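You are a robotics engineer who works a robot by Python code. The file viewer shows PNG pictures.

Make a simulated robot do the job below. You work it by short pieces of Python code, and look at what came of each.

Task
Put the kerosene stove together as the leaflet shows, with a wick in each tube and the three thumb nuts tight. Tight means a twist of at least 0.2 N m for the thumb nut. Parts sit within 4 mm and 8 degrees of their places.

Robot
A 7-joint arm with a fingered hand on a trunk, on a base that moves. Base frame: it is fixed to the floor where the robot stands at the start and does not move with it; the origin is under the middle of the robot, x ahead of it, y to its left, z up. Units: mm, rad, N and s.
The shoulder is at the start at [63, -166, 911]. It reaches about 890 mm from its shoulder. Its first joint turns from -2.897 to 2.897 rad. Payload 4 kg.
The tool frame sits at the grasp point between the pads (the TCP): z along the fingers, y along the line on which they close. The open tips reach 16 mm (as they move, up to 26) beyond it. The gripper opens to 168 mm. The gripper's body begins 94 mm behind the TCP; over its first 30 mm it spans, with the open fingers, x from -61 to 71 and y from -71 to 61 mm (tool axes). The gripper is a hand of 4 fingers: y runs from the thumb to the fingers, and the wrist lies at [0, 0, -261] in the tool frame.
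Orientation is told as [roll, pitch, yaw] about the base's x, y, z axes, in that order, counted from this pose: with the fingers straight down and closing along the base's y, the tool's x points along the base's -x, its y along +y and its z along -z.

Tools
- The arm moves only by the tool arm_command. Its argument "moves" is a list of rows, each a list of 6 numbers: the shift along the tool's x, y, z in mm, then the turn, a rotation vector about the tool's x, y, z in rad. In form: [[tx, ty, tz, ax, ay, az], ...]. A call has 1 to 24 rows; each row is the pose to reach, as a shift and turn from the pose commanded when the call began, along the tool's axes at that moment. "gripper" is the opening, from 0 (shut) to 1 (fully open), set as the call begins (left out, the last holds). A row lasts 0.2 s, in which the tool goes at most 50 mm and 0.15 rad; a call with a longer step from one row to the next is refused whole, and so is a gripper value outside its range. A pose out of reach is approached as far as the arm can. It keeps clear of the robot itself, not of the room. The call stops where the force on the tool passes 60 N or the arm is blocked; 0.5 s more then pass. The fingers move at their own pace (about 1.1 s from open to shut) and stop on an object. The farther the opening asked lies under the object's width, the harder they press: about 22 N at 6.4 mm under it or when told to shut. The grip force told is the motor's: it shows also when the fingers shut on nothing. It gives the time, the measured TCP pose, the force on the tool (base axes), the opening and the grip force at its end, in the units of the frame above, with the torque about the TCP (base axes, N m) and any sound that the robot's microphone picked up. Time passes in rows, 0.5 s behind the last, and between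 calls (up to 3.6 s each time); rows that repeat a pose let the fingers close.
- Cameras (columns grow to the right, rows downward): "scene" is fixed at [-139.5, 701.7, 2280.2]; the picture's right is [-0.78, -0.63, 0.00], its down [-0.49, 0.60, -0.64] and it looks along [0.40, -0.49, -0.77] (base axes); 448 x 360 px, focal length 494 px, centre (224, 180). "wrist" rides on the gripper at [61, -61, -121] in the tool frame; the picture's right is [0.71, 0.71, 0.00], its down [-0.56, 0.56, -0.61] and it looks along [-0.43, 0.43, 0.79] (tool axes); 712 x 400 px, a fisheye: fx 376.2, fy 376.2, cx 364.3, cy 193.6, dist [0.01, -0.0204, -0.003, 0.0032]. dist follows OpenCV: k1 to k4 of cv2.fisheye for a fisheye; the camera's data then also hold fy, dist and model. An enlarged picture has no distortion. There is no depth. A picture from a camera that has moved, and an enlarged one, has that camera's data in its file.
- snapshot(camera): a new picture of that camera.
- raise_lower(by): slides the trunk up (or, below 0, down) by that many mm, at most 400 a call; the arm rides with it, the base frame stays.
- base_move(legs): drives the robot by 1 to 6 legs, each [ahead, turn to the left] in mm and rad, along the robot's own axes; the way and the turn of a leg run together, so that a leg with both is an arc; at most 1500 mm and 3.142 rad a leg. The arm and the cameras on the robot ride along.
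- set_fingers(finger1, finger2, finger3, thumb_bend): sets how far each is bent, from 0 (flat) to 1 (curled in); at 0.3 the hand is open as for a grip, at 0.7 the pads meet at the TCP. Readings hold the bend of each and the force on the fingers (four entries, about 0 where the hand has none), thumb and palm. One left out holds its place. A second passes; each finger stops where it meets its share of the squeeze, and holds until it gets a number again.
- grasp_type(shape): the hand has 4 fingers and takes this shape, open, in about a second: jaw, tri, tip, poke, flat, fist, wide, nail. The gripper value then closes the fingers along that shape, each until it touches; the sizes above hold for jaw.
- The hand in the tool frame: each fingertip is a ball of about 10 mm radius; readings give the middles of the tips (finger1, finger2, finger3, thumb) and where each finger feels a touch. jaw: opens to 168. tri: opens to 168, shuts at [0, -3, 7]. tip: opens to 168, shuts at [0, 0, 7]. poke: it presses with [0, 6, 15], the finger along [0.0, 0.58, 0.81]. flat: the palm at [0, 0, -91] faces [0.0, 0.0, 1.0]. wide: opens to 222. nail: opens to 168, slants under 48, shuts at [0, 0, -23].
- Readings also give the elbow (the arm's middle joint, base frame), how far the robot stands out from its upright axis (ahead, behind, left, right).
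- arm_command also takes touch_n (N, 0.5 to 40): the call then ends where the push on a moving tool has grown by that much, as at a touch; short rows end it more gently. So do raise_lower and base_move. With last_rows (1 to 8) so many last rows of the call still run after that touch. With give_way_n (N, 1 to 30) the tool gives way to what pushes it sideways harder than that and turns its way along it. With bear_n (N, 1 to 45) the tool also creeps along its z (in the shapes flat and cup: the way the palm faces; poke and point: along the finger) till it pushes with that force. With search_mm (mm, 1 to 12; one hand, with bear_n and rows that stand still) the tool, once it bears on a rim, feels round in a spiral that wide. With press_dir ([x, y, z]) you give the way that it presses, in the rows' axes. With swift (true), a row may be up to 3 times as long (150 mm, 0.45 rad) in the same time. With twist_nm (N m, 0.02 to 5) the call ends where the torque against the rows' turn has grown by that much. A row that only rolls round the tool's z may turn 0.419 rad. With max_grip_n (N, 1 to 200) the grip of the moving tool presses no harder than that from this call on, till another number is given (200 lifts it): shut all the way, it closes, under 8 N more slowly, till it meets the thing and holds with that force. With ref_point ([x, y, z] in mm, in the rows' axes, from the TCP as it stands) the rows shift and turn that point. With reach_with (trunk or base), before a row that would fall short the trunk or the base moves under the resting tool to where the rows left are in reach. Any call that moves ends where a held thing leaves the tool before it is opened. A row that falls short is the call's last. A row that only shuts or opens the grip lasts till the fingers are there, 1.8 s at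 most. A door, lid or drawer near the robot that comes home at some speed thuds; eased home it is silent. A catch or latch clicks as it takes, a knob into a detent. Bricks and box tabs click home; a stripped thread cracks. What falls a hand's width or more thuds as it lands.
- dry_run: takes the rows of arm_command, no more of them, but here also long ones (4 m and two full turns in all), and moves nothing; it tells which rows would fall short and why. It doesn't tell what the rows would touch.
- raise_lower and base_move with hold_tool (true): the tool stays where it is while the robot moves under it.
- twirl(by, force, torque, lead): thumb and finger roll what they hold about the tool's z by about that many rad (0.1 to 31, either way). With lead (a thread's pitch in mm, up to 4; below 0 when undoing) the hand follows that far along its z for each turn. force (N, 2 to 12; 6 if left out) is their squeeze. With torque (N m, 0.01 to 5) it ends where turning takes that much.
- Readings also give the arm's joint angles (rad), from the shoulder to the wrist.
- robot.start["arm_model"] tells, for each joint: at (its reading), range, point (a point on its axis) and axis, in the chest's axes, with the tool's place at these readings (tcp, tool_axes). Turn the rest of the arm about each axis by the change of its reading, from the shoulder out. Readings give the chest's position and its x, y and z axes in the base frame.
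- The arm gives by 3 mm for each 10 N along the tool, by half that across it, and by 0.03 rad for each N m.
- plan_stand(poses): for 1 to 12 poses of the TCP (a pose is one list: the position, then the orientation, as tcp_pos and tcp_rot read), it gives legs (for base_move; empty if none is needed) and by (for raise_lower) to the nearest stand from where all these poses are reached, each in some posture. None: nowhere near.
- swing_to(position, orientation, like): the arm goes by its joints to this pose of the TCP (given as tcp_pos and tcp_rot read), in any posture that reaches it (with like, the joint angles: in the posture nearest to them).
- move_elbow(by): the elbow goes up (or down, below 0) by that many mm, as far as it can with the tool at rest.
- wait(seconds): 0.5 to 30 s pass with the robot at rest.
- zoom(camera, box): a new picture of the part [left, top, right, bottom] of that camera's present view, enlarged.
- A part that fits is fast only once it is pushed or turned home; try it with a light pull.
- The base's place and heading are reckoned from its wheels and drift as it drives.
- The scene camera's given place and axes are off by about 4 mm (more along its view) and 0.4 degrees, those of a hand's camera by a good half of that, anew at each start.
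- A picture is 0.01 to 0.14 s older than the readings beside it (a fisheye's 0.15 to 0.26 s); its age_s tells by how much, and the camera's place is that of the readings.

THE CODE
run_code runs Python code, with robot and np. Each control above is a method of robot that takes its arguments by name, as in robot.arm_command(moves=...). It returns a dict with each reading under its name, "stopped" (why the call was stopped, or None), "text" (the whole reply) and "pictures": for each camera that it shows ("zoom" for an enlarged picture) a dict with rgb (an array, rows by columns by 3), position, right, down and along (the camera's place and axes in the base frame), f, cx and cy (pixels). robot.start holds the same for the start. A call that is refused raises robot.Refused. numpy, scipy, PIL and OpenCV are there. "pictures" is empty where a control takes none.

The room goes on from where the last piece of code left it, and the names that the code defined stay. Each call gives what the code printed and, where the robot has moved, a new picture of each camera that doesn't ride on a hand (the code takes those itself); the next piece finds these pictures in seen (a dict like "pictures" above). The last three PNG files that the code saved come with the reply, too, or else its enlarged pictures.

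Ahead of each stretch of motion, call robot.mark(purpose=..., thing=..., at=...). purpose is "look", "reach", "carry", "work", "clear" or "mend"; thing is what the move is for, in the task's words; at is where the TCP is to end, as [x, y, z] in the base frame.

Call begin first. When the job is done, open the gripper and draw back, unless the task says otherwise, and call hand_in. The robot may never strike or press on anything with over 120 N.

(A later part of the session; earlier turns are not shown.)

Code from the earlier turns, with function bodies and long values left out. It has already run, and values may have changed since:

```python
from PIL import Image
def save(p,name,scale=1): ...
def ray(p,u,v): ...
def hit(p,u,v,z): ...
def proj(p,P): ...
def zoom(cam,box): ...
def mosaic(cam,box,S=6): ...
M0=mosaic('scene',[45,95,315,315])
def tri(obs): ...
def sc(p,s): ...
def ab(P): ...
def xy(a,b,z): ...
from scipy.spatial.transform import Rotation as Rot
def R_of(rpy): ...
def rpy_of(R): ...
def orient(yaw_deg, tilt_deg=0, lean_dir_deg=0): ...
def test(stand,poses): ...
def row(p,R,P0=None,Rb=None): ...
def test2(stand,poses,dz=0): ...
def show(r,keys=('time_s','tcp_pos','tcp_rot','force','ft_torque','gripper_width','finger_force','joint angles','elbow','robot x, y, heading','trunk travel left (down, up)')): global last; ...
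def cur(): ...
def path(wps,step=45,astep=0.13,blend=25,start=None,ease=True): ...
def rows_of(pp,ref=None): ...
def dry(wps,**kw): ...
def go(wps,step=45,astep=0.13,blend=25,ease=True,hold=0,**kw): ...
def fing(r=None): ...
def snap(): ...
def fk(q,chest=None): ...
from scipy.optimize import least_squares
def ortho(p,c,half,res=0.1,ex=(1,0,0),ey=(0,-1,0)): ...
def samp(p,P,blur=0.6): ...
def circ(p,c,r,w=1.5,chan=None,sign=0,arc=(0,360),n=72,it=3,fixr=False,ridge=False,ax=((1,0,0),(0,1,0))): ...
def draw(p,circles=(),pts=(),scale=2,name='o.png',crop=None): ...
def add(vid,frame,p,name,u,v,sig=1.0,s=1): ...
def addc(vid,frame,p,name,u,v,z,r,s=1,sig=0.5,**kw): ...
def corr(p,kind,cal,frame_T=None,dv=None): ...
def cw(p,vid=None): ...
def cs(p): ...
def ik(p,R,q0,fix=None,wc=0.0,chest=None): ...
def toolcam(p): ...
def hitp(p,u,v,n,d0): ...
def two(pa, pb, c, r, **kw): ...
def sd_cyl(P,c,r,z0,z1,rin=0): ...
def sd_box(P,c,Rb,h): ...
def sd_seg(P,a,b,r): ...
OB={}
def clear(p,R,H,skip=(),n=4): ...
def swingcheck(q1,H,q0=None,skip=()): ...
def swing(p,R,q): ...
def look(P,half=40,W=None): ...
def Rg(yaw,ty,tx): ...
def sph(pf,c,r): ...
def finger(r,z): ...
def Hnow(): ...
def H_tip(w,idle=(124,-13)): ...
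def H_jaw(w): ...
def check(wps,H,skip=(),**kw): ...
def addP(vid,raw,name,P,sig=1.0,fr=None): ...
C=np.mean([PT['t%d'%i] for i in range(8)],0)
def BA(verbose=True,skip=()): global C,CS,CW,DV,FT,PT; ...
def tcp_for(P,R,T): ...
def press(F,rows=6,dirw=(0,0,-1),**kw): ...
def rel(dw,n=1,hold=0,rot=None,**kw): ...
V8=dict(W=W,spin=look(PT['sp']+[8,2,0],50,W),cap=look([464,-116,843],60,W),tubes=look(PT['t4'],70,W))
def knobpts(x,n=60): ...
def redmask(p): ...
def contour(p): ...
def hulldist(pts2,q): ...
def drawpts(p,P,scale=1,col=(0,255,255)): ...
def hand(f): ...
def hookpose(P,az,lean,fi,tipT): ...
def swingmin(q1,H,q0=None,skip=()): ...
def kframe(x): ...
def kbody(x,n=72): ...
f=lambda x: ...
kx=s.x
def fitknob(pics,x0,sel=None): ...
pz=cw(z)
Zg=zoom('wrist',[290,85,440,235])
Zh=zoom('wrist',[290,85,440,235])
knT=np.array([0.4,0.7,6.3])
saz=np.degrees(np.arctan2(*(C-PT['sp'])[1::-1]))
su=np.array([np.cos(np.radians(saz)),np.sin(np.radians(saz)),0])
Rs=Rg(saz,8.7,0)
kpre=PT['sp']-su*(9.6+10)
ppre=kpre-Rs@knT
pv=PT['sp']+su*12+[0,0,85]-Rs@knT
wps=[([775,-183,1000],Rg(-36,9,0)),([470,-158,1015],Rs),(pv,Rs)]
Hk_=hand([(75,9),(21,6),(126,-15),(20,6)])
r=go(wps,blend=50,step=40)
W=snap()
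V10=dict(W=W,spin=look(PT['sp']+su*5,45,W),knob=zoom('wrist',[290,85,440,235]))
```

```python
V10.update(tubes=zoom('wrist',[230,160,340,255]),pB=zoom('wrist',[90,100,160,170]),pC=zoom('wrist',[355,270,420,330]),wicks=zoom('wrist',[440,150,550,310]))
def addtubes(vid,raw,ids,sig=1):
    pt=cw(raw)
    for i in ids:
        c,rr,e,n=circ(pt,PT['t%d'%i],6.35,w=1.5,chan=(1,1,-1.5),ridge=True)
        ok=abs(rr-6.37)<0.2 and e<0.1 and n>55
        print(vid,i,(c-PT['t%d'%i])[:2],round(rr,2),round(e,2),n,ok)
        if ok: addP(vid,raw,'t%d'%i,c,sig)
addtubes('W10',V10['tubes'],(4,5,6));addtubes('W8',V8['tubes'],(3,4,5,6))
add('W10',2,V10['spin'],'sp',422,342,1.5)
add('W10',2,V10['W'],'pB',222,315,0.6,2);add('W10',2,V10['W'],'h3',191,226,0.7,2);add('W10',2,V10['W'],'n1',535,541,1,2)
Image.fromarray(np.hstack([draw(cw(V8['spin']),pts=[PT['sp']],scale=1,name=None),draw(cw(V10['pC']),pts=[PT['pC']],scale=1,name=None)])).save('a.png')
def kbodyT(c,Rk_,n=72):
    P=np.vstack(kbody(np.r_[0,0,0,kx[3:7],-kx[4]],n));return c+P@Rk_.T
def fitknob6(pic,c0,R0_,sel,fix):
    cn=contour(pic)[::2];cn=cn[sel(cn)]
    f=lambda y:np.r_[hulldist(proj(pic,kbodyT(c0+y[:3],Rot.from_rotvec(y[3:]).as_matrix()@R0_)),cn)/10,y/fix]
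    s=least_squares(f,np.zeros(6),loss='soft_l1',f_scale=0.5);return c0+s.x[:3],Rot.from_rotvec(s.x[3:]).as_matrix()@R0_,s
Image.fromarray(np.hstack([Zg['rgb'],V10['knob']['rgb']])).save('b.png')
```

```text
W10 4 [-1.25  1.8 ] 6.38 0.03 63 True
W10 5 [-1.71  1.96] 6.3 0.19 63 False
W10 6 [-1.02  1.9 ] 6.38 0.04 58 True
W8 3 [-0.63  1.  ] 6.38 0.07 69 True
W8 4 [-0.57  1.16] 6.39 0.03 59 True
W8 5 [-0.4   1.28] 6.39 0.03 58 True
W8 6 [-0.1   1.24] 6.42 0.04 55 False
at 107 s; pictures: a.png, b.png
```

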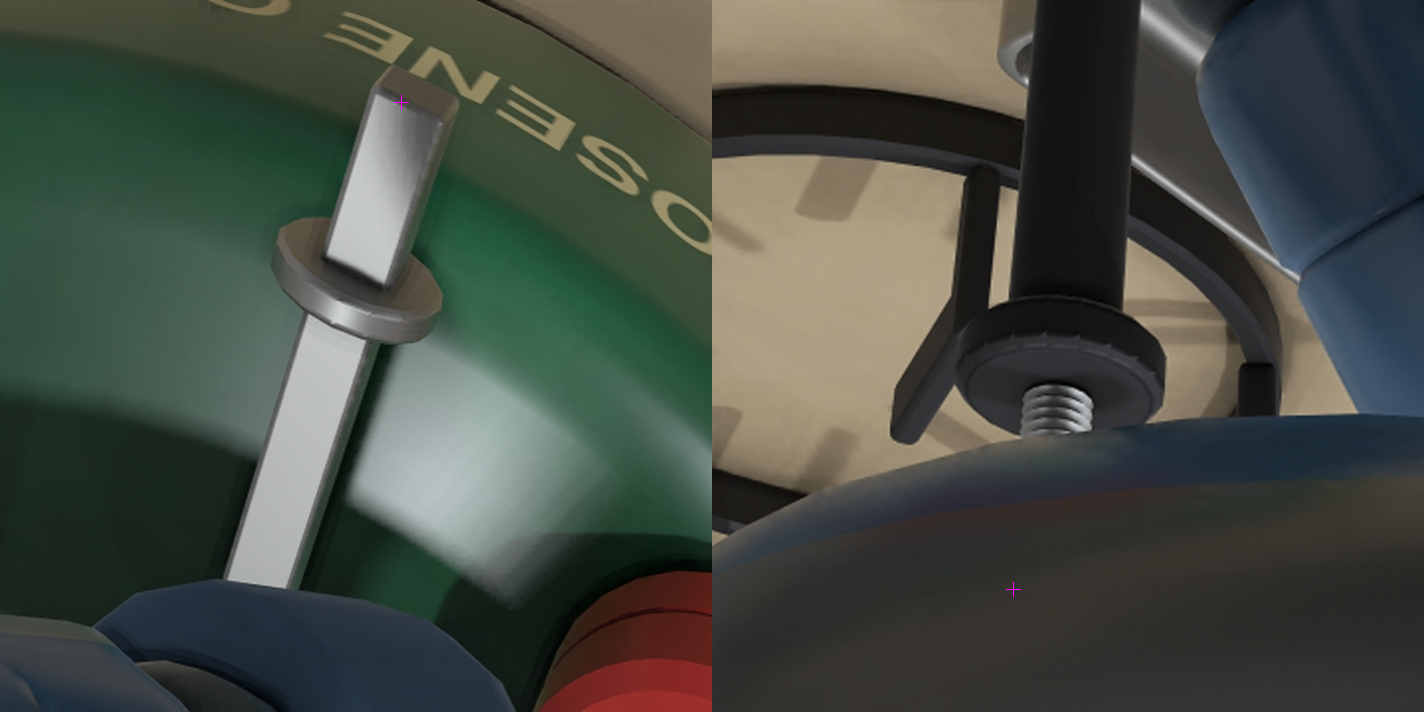

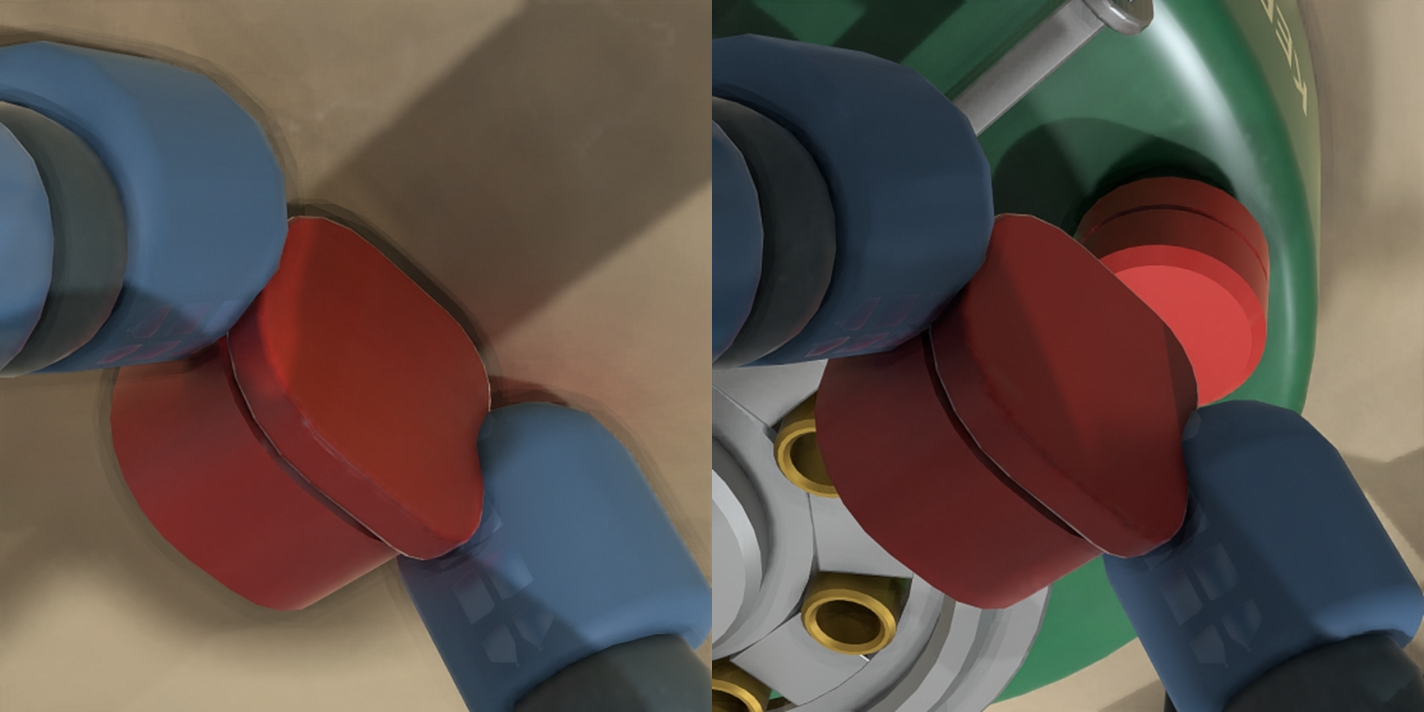

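```python
def stove_shift():
    z=cs(zoom('scene',[190,165,265,225]));z0=cs(M0);D=[]
    for i in range(8):
        a=circ(z0,PT['t%d'%i],6.2,w=2.5,chan=(1,1,-1.5),ridge=True);b=circ(z,PT['t%d'%i],6.2,w=2.5,chan=(1,1,-1.5),ridge=True)
        if b[2]<0.2 and abs(b[1]-a[1])<0.25:D.append((i,(b[0]-a[0])[:2].round(2)))
    print(D);return z
z=stove_shift();save(z,'s.png',2)
add('W8',2,V8['spin'],'sp',415,95,1.5)
BA(False);print({k:PT[k] for k in('sp','neck','t4')});print({k:(v[:3]*1000).round(1).tolist()+v[3:].round(2).tolist() for k,v in DV.items()})
```

```text
[(0, array([0.03, 0.11])), (1, array([0.12, 0.04])), (2, array([-0.09,  0.06])), (3, array([-0.02,  0.2 ])), (4, array([-0.03,  0.06])), (5, array([ 0.1 , -0.02])), (6, array([0.05, 0.01])), (7, array([0.06, 0.02]))]
CW [-7.06 -2.7  -0.65] [ 3.14 -1.06  3.06] sd [1.34 1.58 1.32] [0.51 0.65 0.93] C [ 553.51 -136.78  862.22]
  outlier W7 n1 [-2.18  2.25]
cost 67.2 132
{'sp': array([ 429.73, -166.96,  837.24]), 'neck': array([ 463.65, -115.56,  830.91]), 't4': array([ 526.94, -100.38,  862.46])}
{'W0': [1.3, -0.2, -0.3, 0.01, 0.01, 0.15], 'W10': [-1.1, -0.7, -1.2, 0.51, -0.49, -0.11], 'W2': [-0.3, 1.2, 0.5, -0.44, -0.16, 0.1], 'W3': [0.2, 0.4, -0.5, -0.13, 0.02, -0.07], 'W4': [0.9, -0.4, -0.2, 0.14, 0.4, 0.07], 'W6': [-0.9, 0.7, 0.3, -0.6, -0.26, -0.03], 'W7': [-0.6, -0.3, 1.2, -0.32, 0.5, 0.12], 'W8': [-0.3, -0.1, -0.7, 0.54, -0.11, -0.3], 'W9': [-0.4, -0.7, 0.6, 0.31, -0.19, -0.08]}
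at 107 s; pictures: s.png
```

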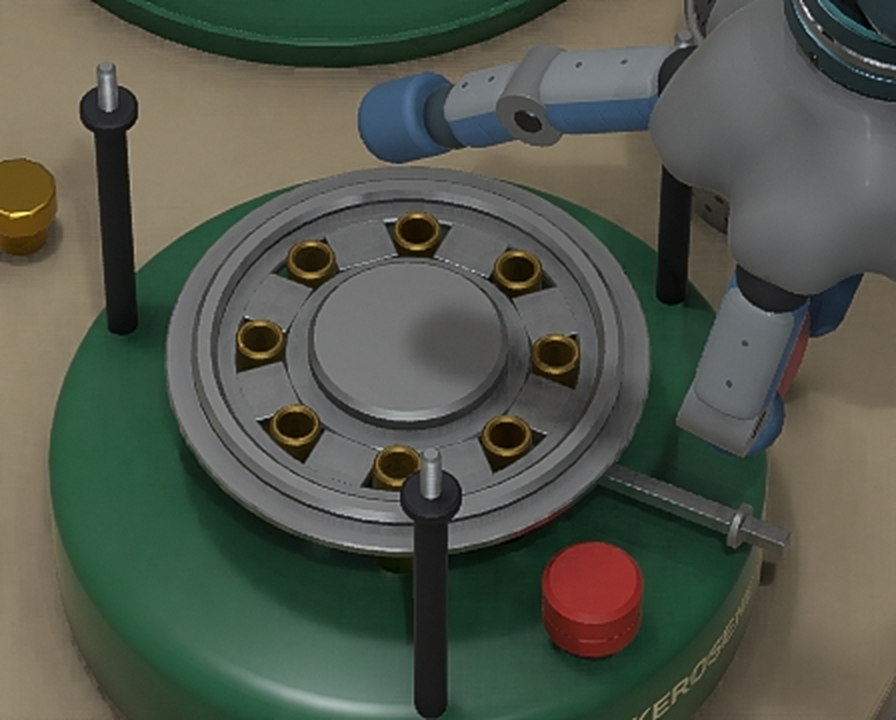

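```python
def Ttool(raw):
    q=toolcam(raw);return q
kt=Ttool(Zh)
R0k=Rg(0,8.7,0).T   # knob axes in the tool frame (x = toward socket)
sel=lambda c:(((c[:,1]>375)&(c[:,0]<385))|((c[:,1]<395)&(c[:,0]>295)))
for prior in([3,0.4,1.0,.03,.03,.03],[3,3,3,.05,.05,.05]):
    c_,R_,s=fitknob6(kt,np.array([0.4,0.4,6.6]),R0k,sel,np.array(prior)*0.3);print(c_,np.degrees(Rot.from_matrix(R0k.T@R_).as_rotvec()),np.median(np.abs(s.fun))*10)
c_,R_,s=fitknob6(kt,np.array([0.4,0.4,6.6]),R0k,sel,np.array([3,0.4,1.0,.03,.03,.03])*0.3)
Image.fromarray(drawpts(kt,kbodyT(c_,R_),1.3)).save('a.png')
p,R=cur();wc=corr(V10['W'],'wrist',CW,None,DV['W10']);w0=cw(V10['W'])
print('tcp correction',DV['W10'][3:]+np.cross(DV['W10'][:3],p-w0['position']))
ps=cw(V10['spin'],'W10');print('spindle corners',[hit(ps,u,v,PT['sp'][2]+3) for u,v in[(398,333),(444,381),(270,440),(315,487)]])
```

```text
[-2.91  0.11  8.21] [0.06 4.42 0.13] 2.252844362129281
[-2.91  0.06  8.22] [0.21 4.66 0.36] 2.3081957853655695
tcp correction [ 0.67 -0.69 -0.15]
spindle corners [array([ 430.19, -169.61,  840.24]), array([ 428.9 , -164.45,  840.24]), array([ 443.56, -166.74,  840.24]), array([ 442.4 , -161.47,  840.24])]
at 107 s; pictures: a.png
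```

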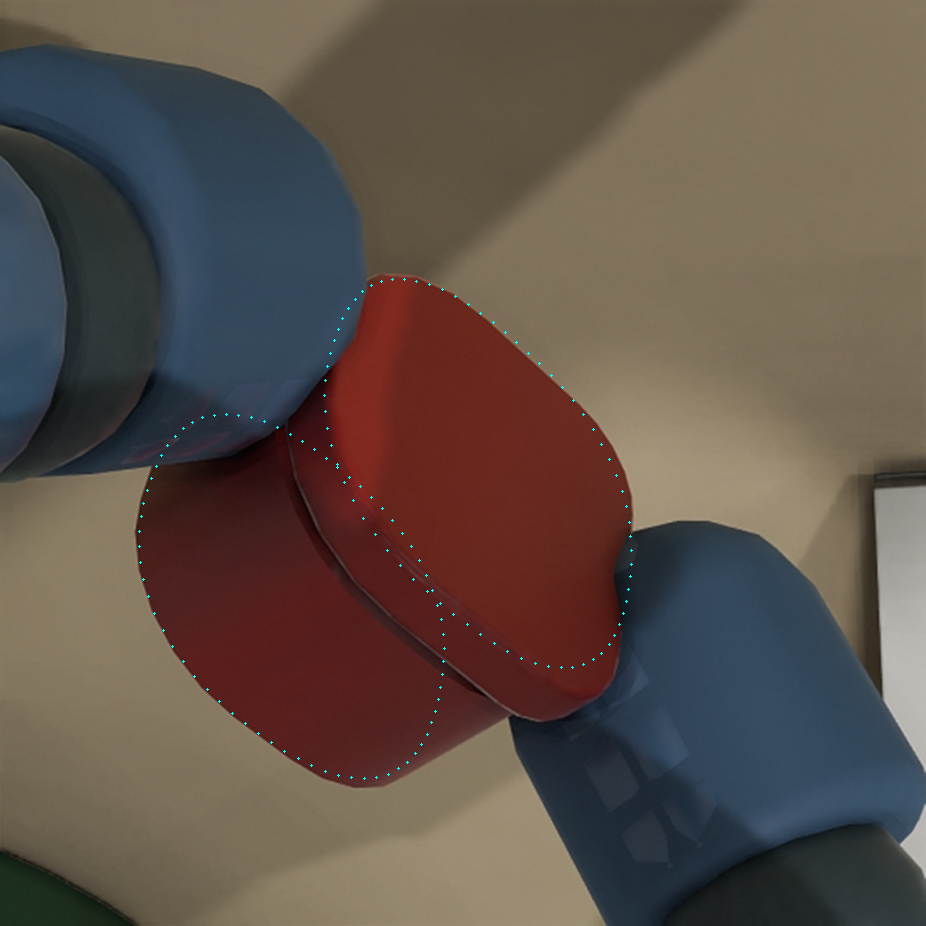

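```python
def fitray(kt,sel,zt):
    cn=contour(kt)[::2];cn=cn[sel(cn)]
    def model(y):
        P=np.vstack(kbody(np.r_[0,0,0,y[2],y[2],y[3],y[4],-y[2]],90));return np.array([y[0],y[1],zt])+P@(R0k@Rot.from_euler('z',y[5]).as_matrix()).T
    s=least_squares(lambda y:np.r_[hulldist(proj(kt,model(y)),cn)/10,y[5]*30],[-1,0,13.6,19,2.5,0],loss='soft_l1',f_scale=0.3)
    return s.x,np.median(np.abs(s.fun))*10,model(s.x)
for zt in(5,6,7,8):
    x,e,Pm=fitray(kt,sel,zt);print('held',zt,x,round(e,2))
kt0=toolcam(pz)
for zt in(6.3,):
    x,e,_=fitray(kt0,sel,zt);print('before closing',zt,x,round(e,2))
x,e,Pm=fitray(kt,sel,6.5);Image.fromarray(drawpts(kt,Pm,1.3)).save('a.png')
```

```text
held 5 [-1.28 -1.32 12.44 20.48  2.65  0.  ] 1.74
held 6 [-1.8  -0.86 12.54 20.65  2.65  0.  ] 1.74
held 7 [-2.32 -0.39 12.64 20.82  2.65  0.  ] 1.74
held 8 [-2.84  0.07 12.74 20.98  2.65  0.  ] 1.74
before closing 6.3 [-0.84 -1.12 12.82 19.5   2.46 -0.  ] 1.47
at 107 s; pictures: a.png
```

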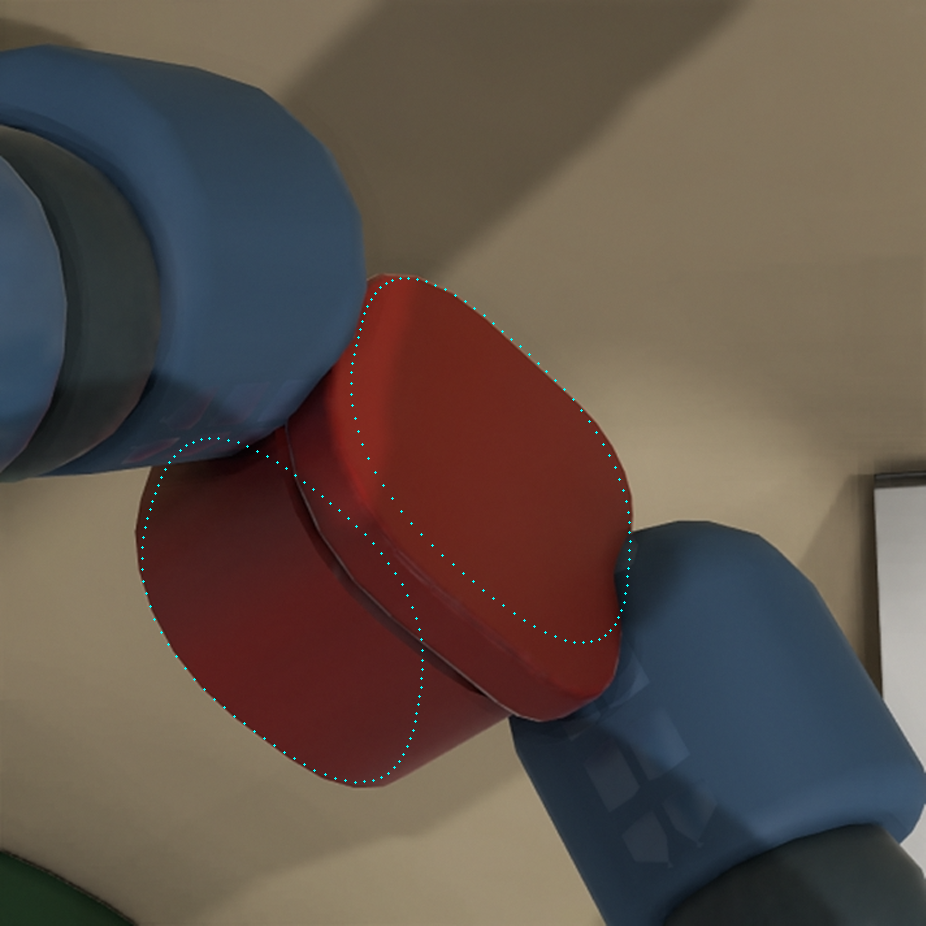

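```python
knT=np.array([-2.0,0.2,7.3])
saz=13.3;su=np.array([np.cos(np.radians(saz)),np.sin(np.radians(saz)),0]);sv=np.array([-su[1],su[0],0])
Rs=Rg(saz,8.7,0)
SP=PT['sp'].copy()
ppre=SP-su*(9.8+8)-Rs@knT-np.array([0.67,-0.69,-0.15])
pa=ppre+[0,0,42]
q1,e=ik(pa,Rs,[1.1,-2.2,0.1,2.4,0.15,0.5,-0.55],fix={0:1.1},wc=0.1);print(q1,e);swingcheck(q1,Hnow())
```

```text
[ 1.1  -2.2   0.09  2.45  0.16  0.53 -0.56] 9.817826655234052e-05
0.0 [ 441. -169.  929.] [-0.   -0.15  0.24] [(65.3, 'postB'), (66.2, 'burner'), (67.1, 'bowl')]
0.1 [ 438. -169.  926.] [-0.   -0.15  0.24] [(65.2, 'burner'), (65.6, 'bowl'), (66.8, 'postB')]
0.2 [ 436. -170.  922.] [-0.   -0.15  0.24] [(64.3, 'bowl'), (64.4, 'burner'), (65.0, 'spindle')]
0.3 [ 433. -170.  918.] [-0.   -0.15  0.24] [(61.4, 'spindle'), (63.2, 'bowl'), (63.5, 'cap')]
0.4 [ 431. -171.  914.] [-0.   -0.15  0.24] [(57.7, 'spindle'), (61.0, 'cap'), (62.4, 'bowl')]
0.5 [ 428. -171.  910.] [-0.   -0.15  0.24] [(53.9, 'spindle'), (58.7, 'cap'), (62.0, 'bowl')]
0.6 [ 424. -171.  906.] [-0.   -0.15  0.24] [(50.1, 'spindle'), (56.5, 'cap'), (62.0, 'bowl')]
0.7 [ 421. -171.  901.] [-0.   -0.15  0.24] [(46.5, 'spindle'), (54.7, 'cap'), (61.4, 'burner')]
0.8 [ 417. -171.  896.] [-0.   -0.15  0.23] [(42.8, 'spindle'), (53.3, 'cap'), (56.6, 'burner')]
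0.9 [ 413. -171.  891.] [-0.   -0.15  0.23] [(39.1, 'spindle'), (51.7, 'burner'), (52.4, 'cap')]
1.0 [ 409. -171.  886.] [-0.   -0.15  0.23] [(35.8, 'spindle'), (46.5, 'burner'), (52.1, 'cap')]
at 107 s; pictures: none, as the robot has not moved
```

```python
dry([(pa,Rs),(ppre,Rs),(ppre+su*22,Rs)],step=12,blend=0)
```

```text
11 rows every row is in reach
at 107 s; pictures: scene
```

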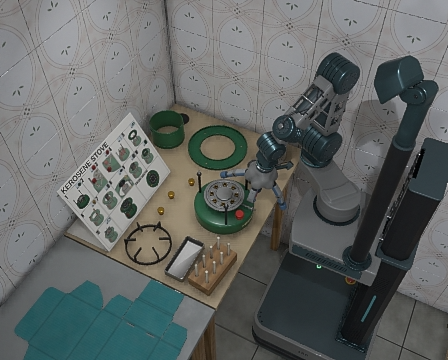

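```python
r=swing(pa,Rs,q1)
r=go([(ppre-su*4+[0,0,12],Rs),(ppre-su*4,Rs),(ppre+su*2,Rs)],step=8,blend=3);fing()
p,R=cur();d=p+R@knT-SP;print('knob centre rel spindle tip (along,side,up)',d@su,d@sv,d[2])
W=snap();save(W,'w.png',2)
z=zoom('scene',[232,192,268,226]);Sk=cs(z)
Image.fromarray(drawpts(Sk,np.vstack([kbodyT(p+R@knT,R@R0k,50),SP+su*np.arange(-30,30,1.5)[:,None]]),2.5)).save('s.png')
```

```text
stopped: None | time_s=108.4 tcp_pos=[408.3, -171.6, 886.9] tcp_rot=[0.001, -0.15, 0.231] force=[-0.1, -0.5, 0.1] ft_torque=[0.03, -0.01, 0.0] gripper_width=91.2 finger_force=17.1 joint angles=[1.086, -2.19, 0.082, 2.461, 0.154, 0.524, -0.55] elbow=[316.3, -361.8, 1358.2] robot x, y, heading=[134.2, -309.6, 0.23] trunk travel left (down, up)=[-584.0, 6.0]
stopped: None | time_s=110.0 tcp_pos=[411.8, -169.2, 843.1] tcp_rot=[0.003, -0.15, 0.231] force=[-0.1, -0.3, 0.1] ft_torque=[0.01, -0.07, -0.01] gripper_width=91.2 finger_force=16.6 joint angles=[1.058, -2.161, 0.234, 2.485, 0.141, 0.346, -0.524] elbow=[327.9, -323.7, 1347.8] robot x, y, heading=[134.2, -309.6, 0.23] trunk travel left (down, up)=[-584.0, 6.0]
{'gripper_width': 91.2, 'finger_force': 16.6, 'shape': 'fingers', 'bend': [0.22, 0.65, 0.02, 0.64], 'finger forces': [0.1, 16.8, 0.2, 0.0, 16.9, 0.1], 'fingertips': [[104.1, -0.3, 2.1], [0.3, 21.0, 5.2], [-125.6, 1.2, -14.6], [0.5, -19.6, 6.2]], 'touch': [None, [0.4, 13.3, 4.9], None, [0.0, -13.2, 5.9]]}
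knob centre rel spindle tip (along,side,up) -14.896373261305433 2.1663074474888404 -1.0577716617168562
at 110 s; pictures: scene, w.png, s.png
```

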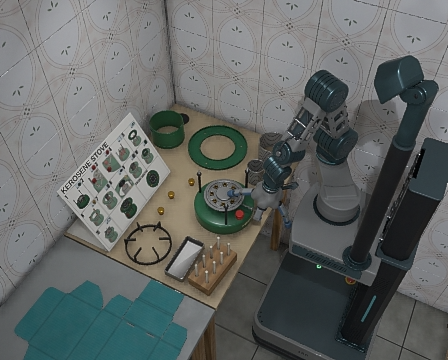

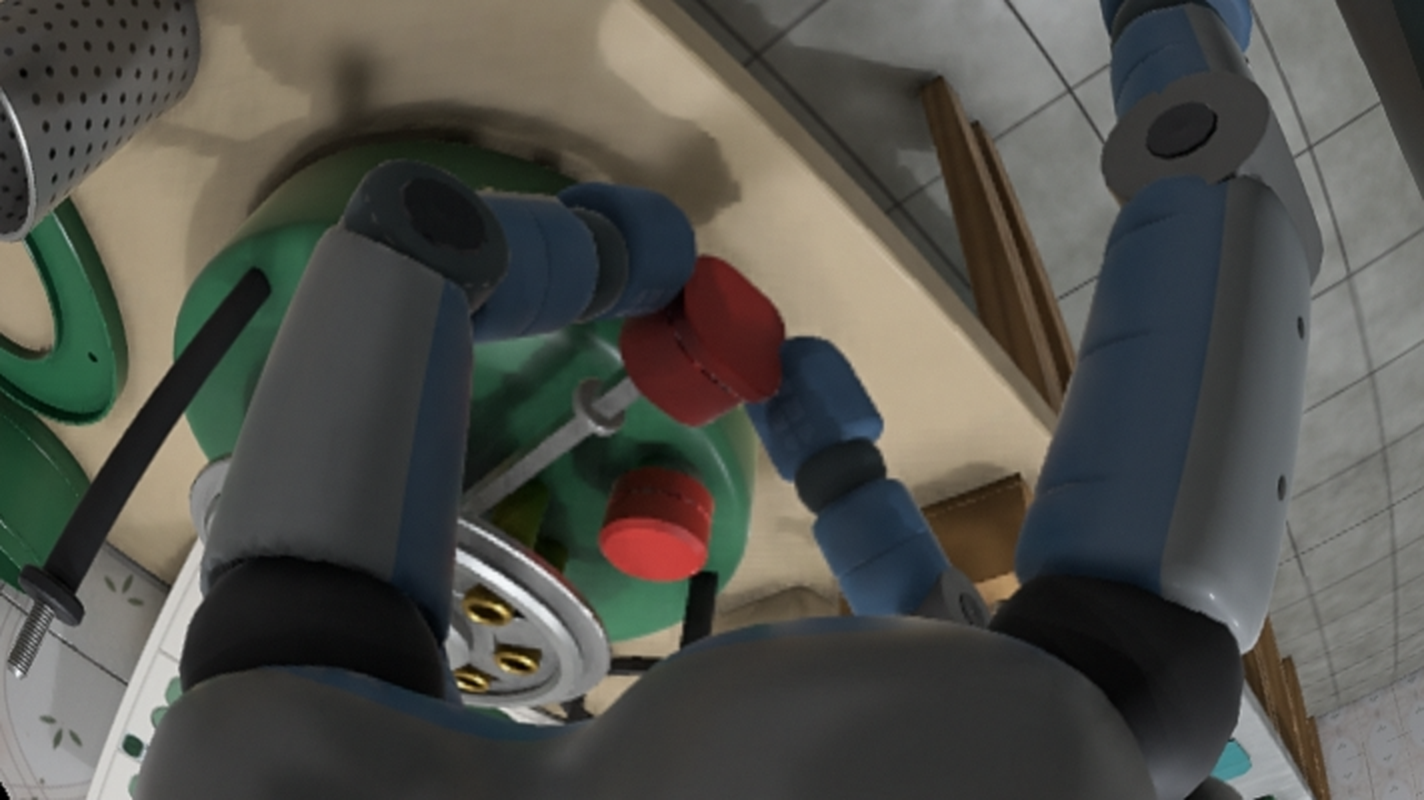

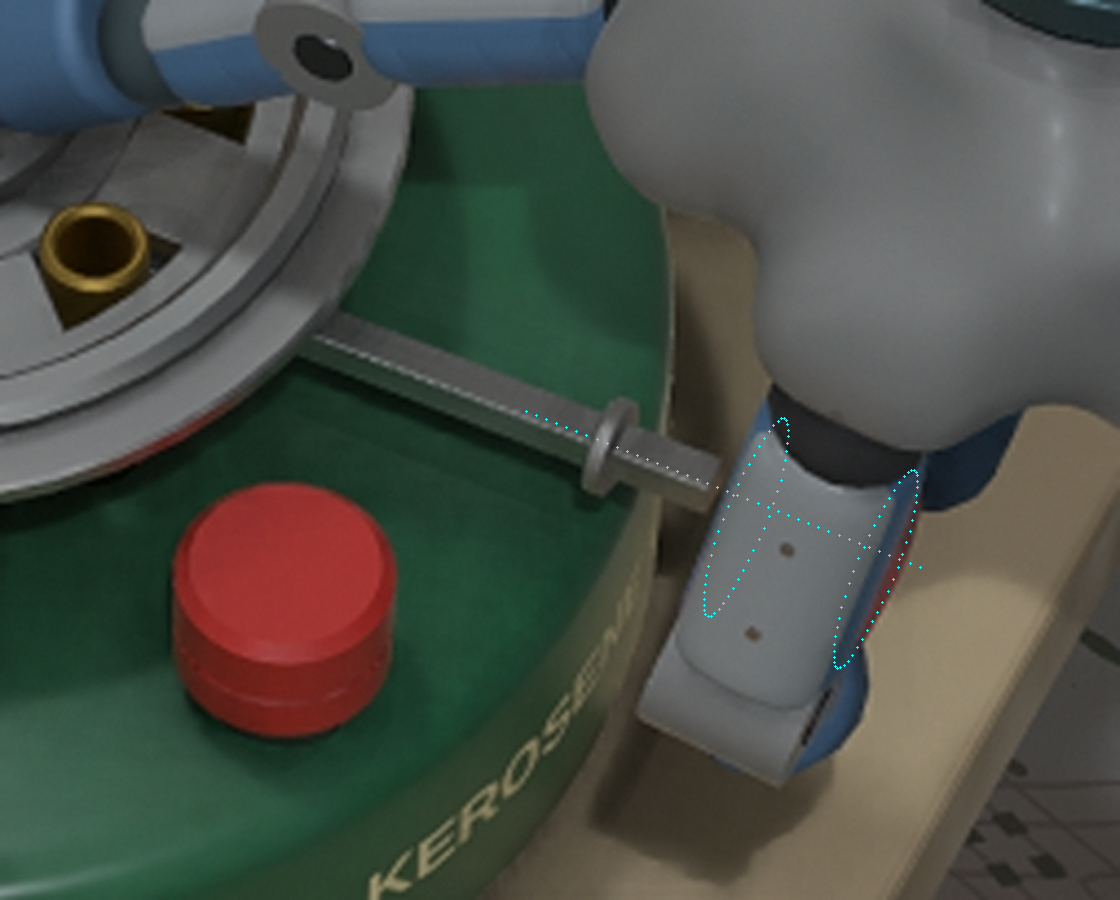

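```python
def resect(obs,verbose=True,sr=0.003,st_=1.0):
    # obs: (raw pic, 3D point, u, v, sigma)
    f=lambda x:np.r_[np.concatenate([(proj(corr(o[0],'wrist',CW,None,x),o[1])-o[2:4])/o[4] for o in obs]),x[:3]/sr,x[3:]/st_]
    s=least_squares(f,np.zeros(6),x_scale=[sr]*3+[st_]*3,loss='soft_l1',f_scale=2)
    if verbose:print('resect',(s.x[:3]*1000).round(1),s.x[3:],'res',np.abs(s.fun[:-6]).max().round(1))
    return s.x
def true_pose(dv,raw):
    p,R=cur();o=cw(raw)['position'];Rd_=Rot.from_rotvec(dv[:3]).as_matrix();return o+dv[3:]+Rd_@(p-o),Rd_@R
def tubeobs(raw,ids,w=2):
    pt=cw(raw);L=[]
    for i in ids:
        c,rr,e,n=circ(pt,PT['t%d'%i],6.35,w=w,chan=(1,1,-1.5),ridge=True,it=4)
        if abs(rr-6.37)<0.25 and e<0.12 and n>50:L.append((raw,PT['t%d'%i],*proj(pt,c),1.0))
        else:print('  skip tube',i,round(rr,2),round(e,2),n)
    return L
V11=dict(W=W,spin=zoom('wrist',[225,150,345,270]),tubes=zoom('wrist',[215,280,290,355]),pB=zoom('wrist',[0,280,65,345]),cap=zoom('wrist',[290,225,365,300]))
a=drawpts(cw(V11['spin']),np.vstack([SP+su*np.arange(0,60,1.0)[:,None]+sv*a_+[0,0,b_] for a_,b_ in((3,3),(-3,3),(-3,-3))]))
b=draw(cw(V11['tubes']),[(PT['t%d'%i],6.37) for i in(3,4,5)],scale=1,name=None)
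c=draw(cw(V11['pB']),pts=[PT['pB']],scale=1,name=None);d=draw(cw(V11['cap']),[(PT['neck']+[0,0,12.6],13)],scale=1,name=None)
Image.fromarray(np.vstack([np.hstack([a,b]),np.hstack([c,d])])).save('a.png')
```

```text
at 110 s; pictures: a.png
```

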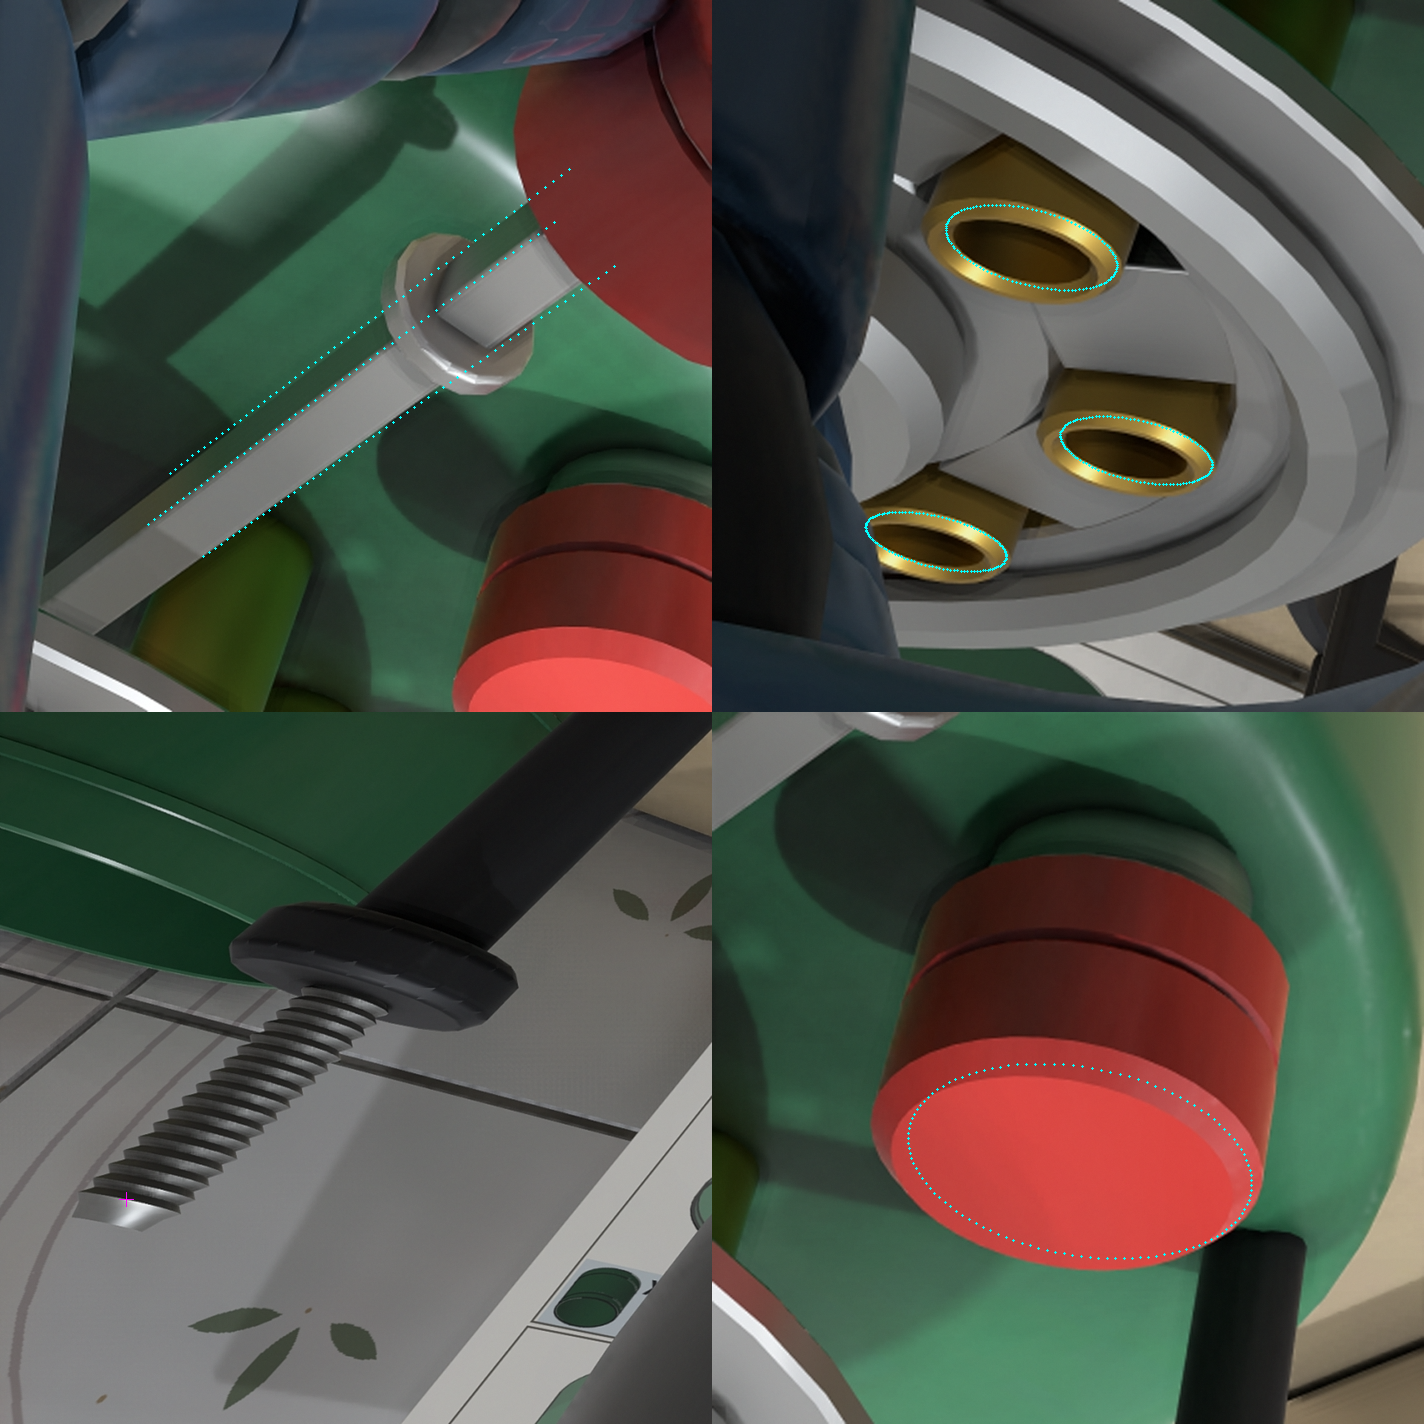

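```python
addtubes('W11',V11['tubes'],(3,4));add('W11',2,V11['pB'],'pB',106,511,3)
for vid,V in(('W11',V11),('W8',V8)):
    c_=circ(cw(V['cap']),PT['neck']+[0,0,12.6],13,w=2,it=4);print(c_)
    if abs(c_[1]-13)<0.3:addP(vid,V['cap'],'capN',c_[0],2)
BA(False);SP=PT['sp'].copy();print(SP,PT['pB'],PT.get('capN'),DV['W11'][:3]*1000,DV['W11'][3:])
p,R=true_pose(DV['W11'],V11['W']);d=p+R@knT-SP;print('knob centre rel spindle tip',d@su,d@sv,d[2])
ps=cw(V11['spin'],'W11')
a=drawpts(ps,np.vstack([SP+su*np.arange(0,60,1.0)[:,None]+sv*a_+[0,0,b_] for a_,b_ in((3,3),(-3,3),(-3,-3))]+[kbodyT(p+R@knT,R@R0k,80)]),1.5);Image.fromarray(a).save('a.png')
```

```text
W11 3 [ 0.55 -0.03] 5.95 0.17 56 False
W11 4 [0.92 0.29] 5.76 0.17 54 False
(array([ 465.94, -114.77,  843.51]), np.float64(13.077064679971867), 0.02862226123670375, 69)
(array([ 463.62, -115.21,  843.51]), np.float64(13.30552825688342), 0.1051474910805048, 66)
CW [-6.63 -2.42 -0.18] [ 2.91 -1.04  3.32] sd [1.29 1.58 1.28] [0.51 0.64 0.91] C [ 553.58 -136.88  862.35]
  outlier W7 n1 [-2.18  2.18]
cost 71.0 134
[ 429.94 -167.    837.41] [ 525.53 -233.15  940.4 ] None [-0.06  0.85 -0.05] [-0.03 -0.04 -0.58]
knob centre rel spindle tip -15.22584417794566 2.2344594713835626 -1.876951949489694
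at 110 s; pictures: a.png
```

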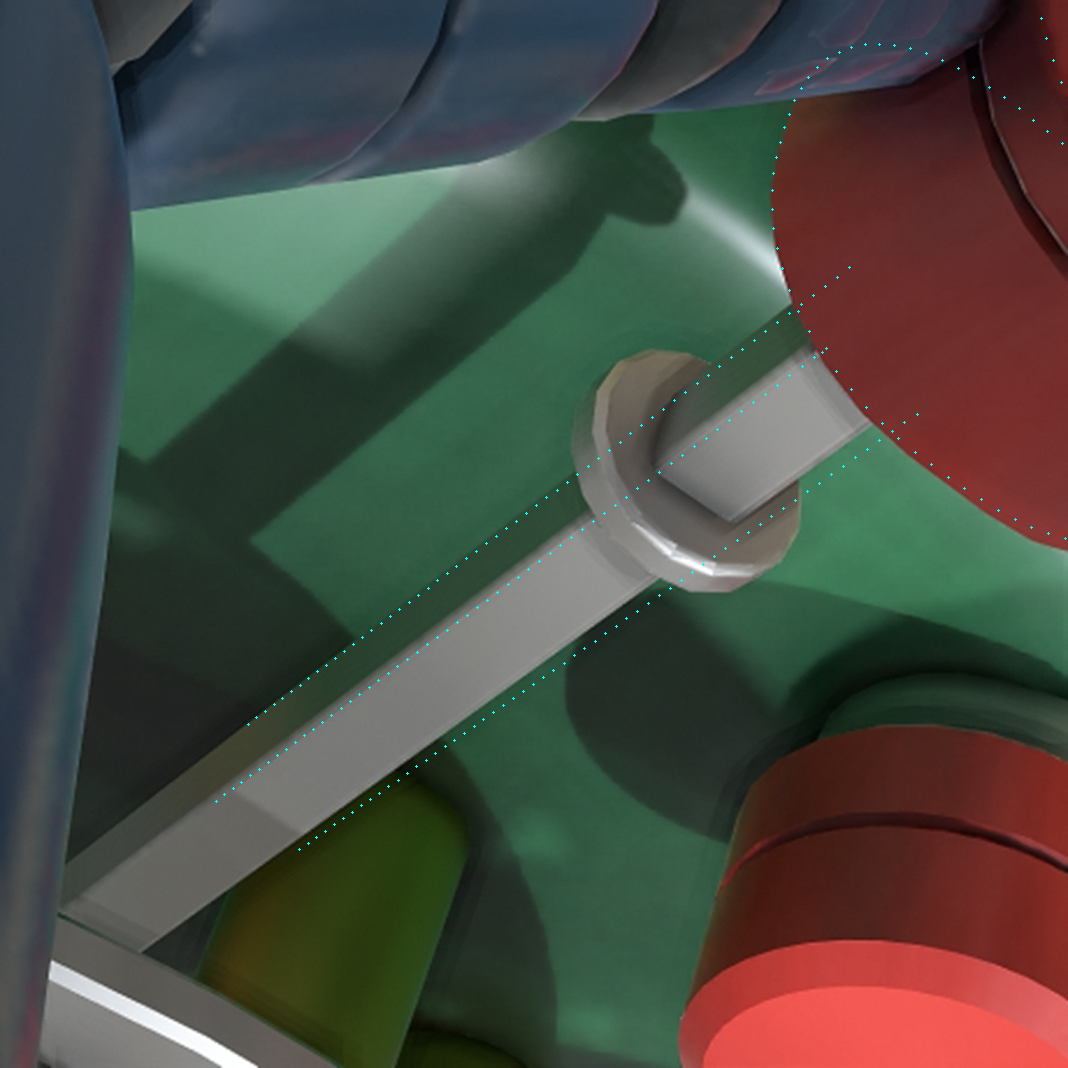

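```python
def koff():
    p,R=true_pose(DV['W11'],V11['W']);d=p+R@knT-SP;o=np.array([d@su,d@sv,d[2]]);print('knob rel tip',o);return o
r=rel(su*2.8-sv*2.1+np.array([0,0,1.8]),n=2);o=koff()
```

```text
stopped: None | time_s=110.7 tcp_pos=[415.0, -170.8, 845.6] tcp_rot=[-0.003, -0.152, 0.232] force=[0.0, -0.6, 0.3] ft_torque=[-0.03, -0.01, 0.0] gripper_width=91.2 finger_force=17.0 joint angles=[1.056, -2.15, 0.232, 2.484, 0.147, 0.356, -0.536] elbow=[328.5, -326.0, 1349.1] robot x, y, heading=[134.2, -309.6, 0.23] trunk travel left (down, up)=[-584.0, 6.0]
knob rel tip [-12.46  -0.1    0.63]
at 111 s; pictures: scene
```

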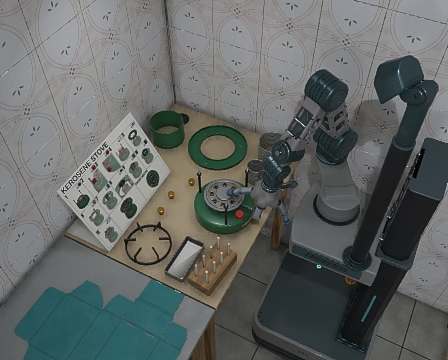

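```python
robot.mark(purpose='work',thing='knob',at=[432,-167,845])
p,R=cur()
r=go([(p+su*2+[0,0,-0.4],R),(p+su*19+[0,0,-0.4],R)],step=2,blend=0,ease=False,touch_n=4);fing();o=koff()
save(zoom('wrist',[255,110,425,280]),'a.png')
```

```text
stopped: stopped in row 5: the force on the tool changed by as much as was asked; the commanded pose now lies on the row's line, as far along as the tool got | time_s=112.3 tcp_pos=[419.9, -171.8, 844.4] tcp_rot=[-0.005, -0.152, 0.232] force=[-2.1, 0.5, -0.1] ft_torque=[-0.04, 0.02, 0.04] gripper_width=91.2 finger_force=17.0 joint angles=[1.051, -2.131, 0.237, 2.478, 0.145, 0.353, -0.55] elbow=[329.2, -321.5, 1347.1] robot x, y, heading=[134.2, -309.6, 0.23] trunk travel left (down, up)=[-585.0, 5.0]
stopped in row 5: the force on the tool changed by as much as was asked; the commanded pose now lies on the row's line, as far along as the tool got
{'gripper_width': 91.2, 'finger_force': 17.0, 'shape': 'fingers', 'bend': [0.22, 0.65, 0.02, 0.64], 'finger forces': [0.1, 17.0, 0.0, 0.0, 16.6, 0.1], 'fingertips': [[104.1, -0.3, 2.1], [0.3, 21.0, 5.2], [-125.6, 1.2, -14.6], [0.5, -19.6, 6.2]], 'touch': [None, [-0.6, 13.2, 4.9], None, [-0.6, -13.6, 6.0]]}
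knob rel tip [-7.93 -2.22 -0.58]
at 112 s; pictures: scene, a.png
```

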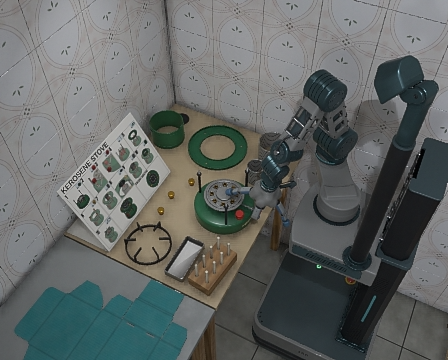

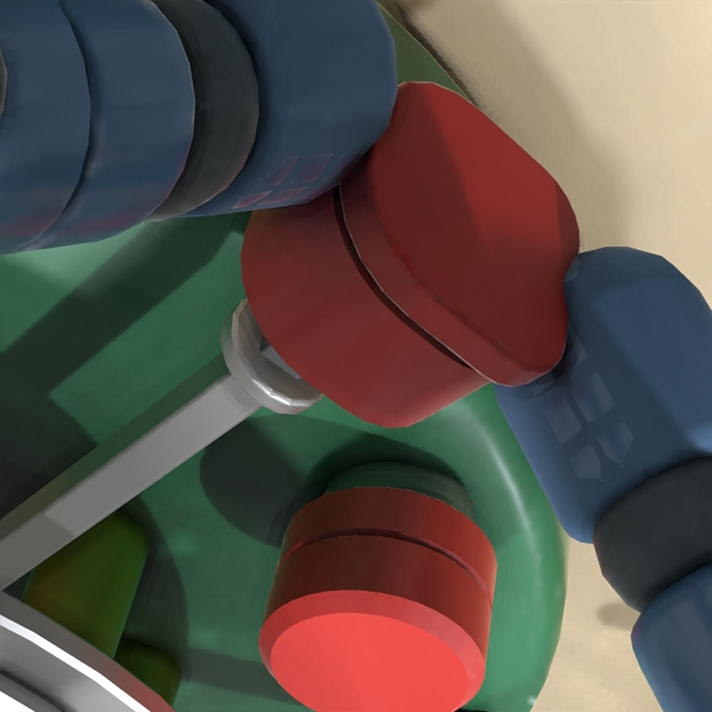

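```python
p,R=cur();pd=[float(x) for x in R.T@su]
r=rel(sv*2.2+np.array([0,0,0.4]),n=4,hold=4,bear_n=3,press_dir=pd);fing();o=koff()
save(zoom('wrist',[255,110,425,280]),'a.png')
```

```text
stopped: None | time_s=114.0 tcp_pos=[419.6, -169.3, 844.7] tcp_rot=[-0.007, -0.152, 0.232] force=[-2.8, -3.2, -2.4] ft_torque=[-0.04, 0.04, -0.08] gripper_width=91.2 finger_force=17.3 joint angles=[1.045, -2.128, 0.239, 2.47, 0.145, 0.363, -0.548] elbow=[331.1, -323.8, 1349.1] robot x, y, heading=[134.2, -309.6, 0.23] trunk travel left (down, up)=[-585.0, 5.0]
{'gripper_width': 91.2, 'finger_force': 17.3, 'shape': 'fingers', 'bend': [0.22, 0.65, 0.02, 0.64], 'finger forces': [0.1, 16.3, 0.0, 0.1, 18.3, 0.0], 'fingertips': [[104.1, -0.3, 2.1], [0.3, 19.9, 5.2], [-125.6, 1.2, -14.6], [0.5, -19.6, 6.2]], 'touch': [None, [-0.2, 13.9, 5.3], None, [-0.1, -14.1, 6.2]]}
knob rel tip [-7.64  0.27 -0.28]
at 114 s; pictures: scene, a.png
```

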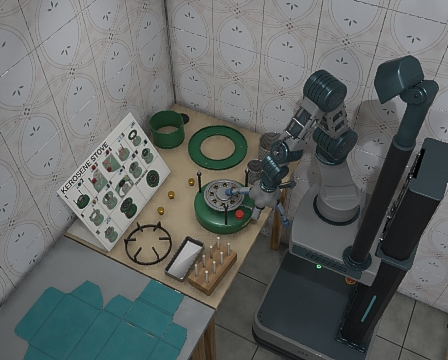

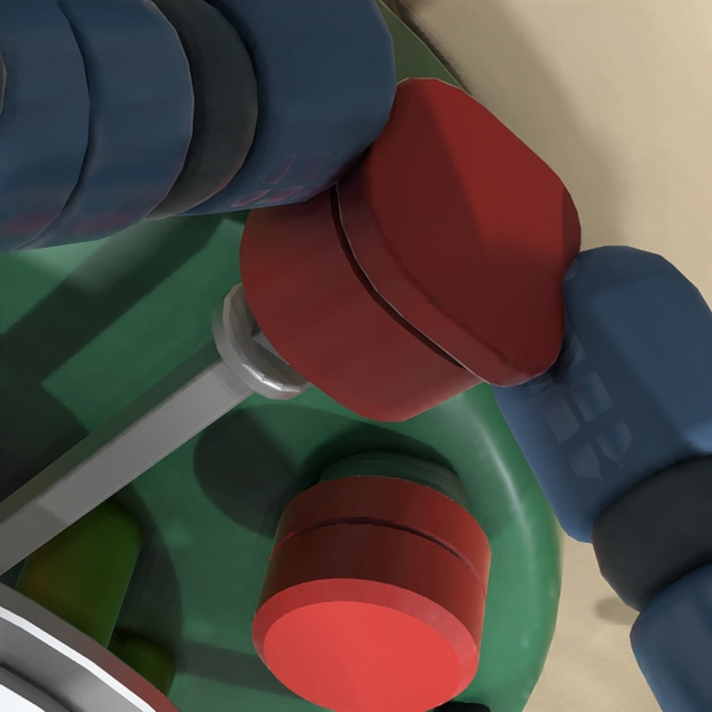

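```python
r=rel(-sv*1.0+np.array([0,0,-0.8]),n=1)
p,R=cur();pd=[float(x) for x in R.T@su]
r=robot.arm_command(moves=[[0]*6]*10,bear_n=7,search_mm=3,press_dir=pd);show(r);print(r['text'].split('\n')[-3:]);fing();o=koff()
save(zoom('wrist',[255,110,425,280]),'a.png');z=stove_shift()
```

```text
stopped: None | time_s=114.4 tcp_pos=[419.5, -169.4, 844.2] tcp_rot=[-0.005, -0.151, 0.232] force=[-1.6, -0.4, -1.6] ft_torque=[0.02, 0.03, -0.05] gripper_width=91.2 finger_force=17.6 joint angles=[1.045, -2.129, 0.239, 2.473, 0.145, 0.358, -0.546] elbow=[331.1, -323.8, 1349.1] robot x, y, heading=[134.2, -309.6, 0.23] trunk travel left (down, up)=[-585.0, 5.0]
stopped: stopped in row 10: it sank and bears again, or is held from two sides; the commanded pose is now the measured one | time_s=118.3 tcp_pos=[432.1, -168.4, 842.4] tcp_rot=[0.002, -0.161, 0.244] force=[-1.1, -0.6, -0.2] ft_torque=[0.02, -0.02, -0.04] gripper_width=91.2 finger_force=18.2 joint angles=[1.038, -2.086, 0.253, 2.466, 0.147, 0.333, -0.593] elbow=[334.2, -319.1, 1346.1] robot x, y, heading=[134.3, -309.6, 0.23] trunk travel left (down, up)=[-585.0, 5.0]
['chest axes: [[0.9741, 0.226, 0.0001], [-0.226, 0.9741, 0.0], [-0.0001, 0.0, 1.0]]', 'stops so far: 1', 'stopped in row 10: it sank and bears again, or is held from two sides; the commanded pose is now the measured one']
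{'gripper_width': 91.2, 'finger_force': 18.2, 'shape': 'fingers', 'bend': [0.22, 0.65, 0.02, 0.64], 'finger forces': [0.1, 17.8, 0.1, 0.0, 17.8, 0.0], 'fingertips': [[104.1, -0.3, 2.1], [0.3, 19.9, 5.2], [-125.6, 1.2, -14.6], [0.5, -19.6, 6.2]], 'touch': [None, [0.0, 14.6, 4.9], None, [-0.2, -14.2, 6.5]], 'the tool went since the first touch': [11.6, 2.1, -1.6]}
knob rel tip [ 4.79 -1.62 -2.56]
[(0, array([0.02, 0.14])), (1, array([0.04, 0.08])), (3, array([0.03, 0.21])), (4, array([-0.03,  0.12])), (5, array([ 0.11, -0.01])), (6, array([0.01, 0.01])), (7, array([ 0.14, -0.02]))]
at 118 s; pictures: scene, a.png
```

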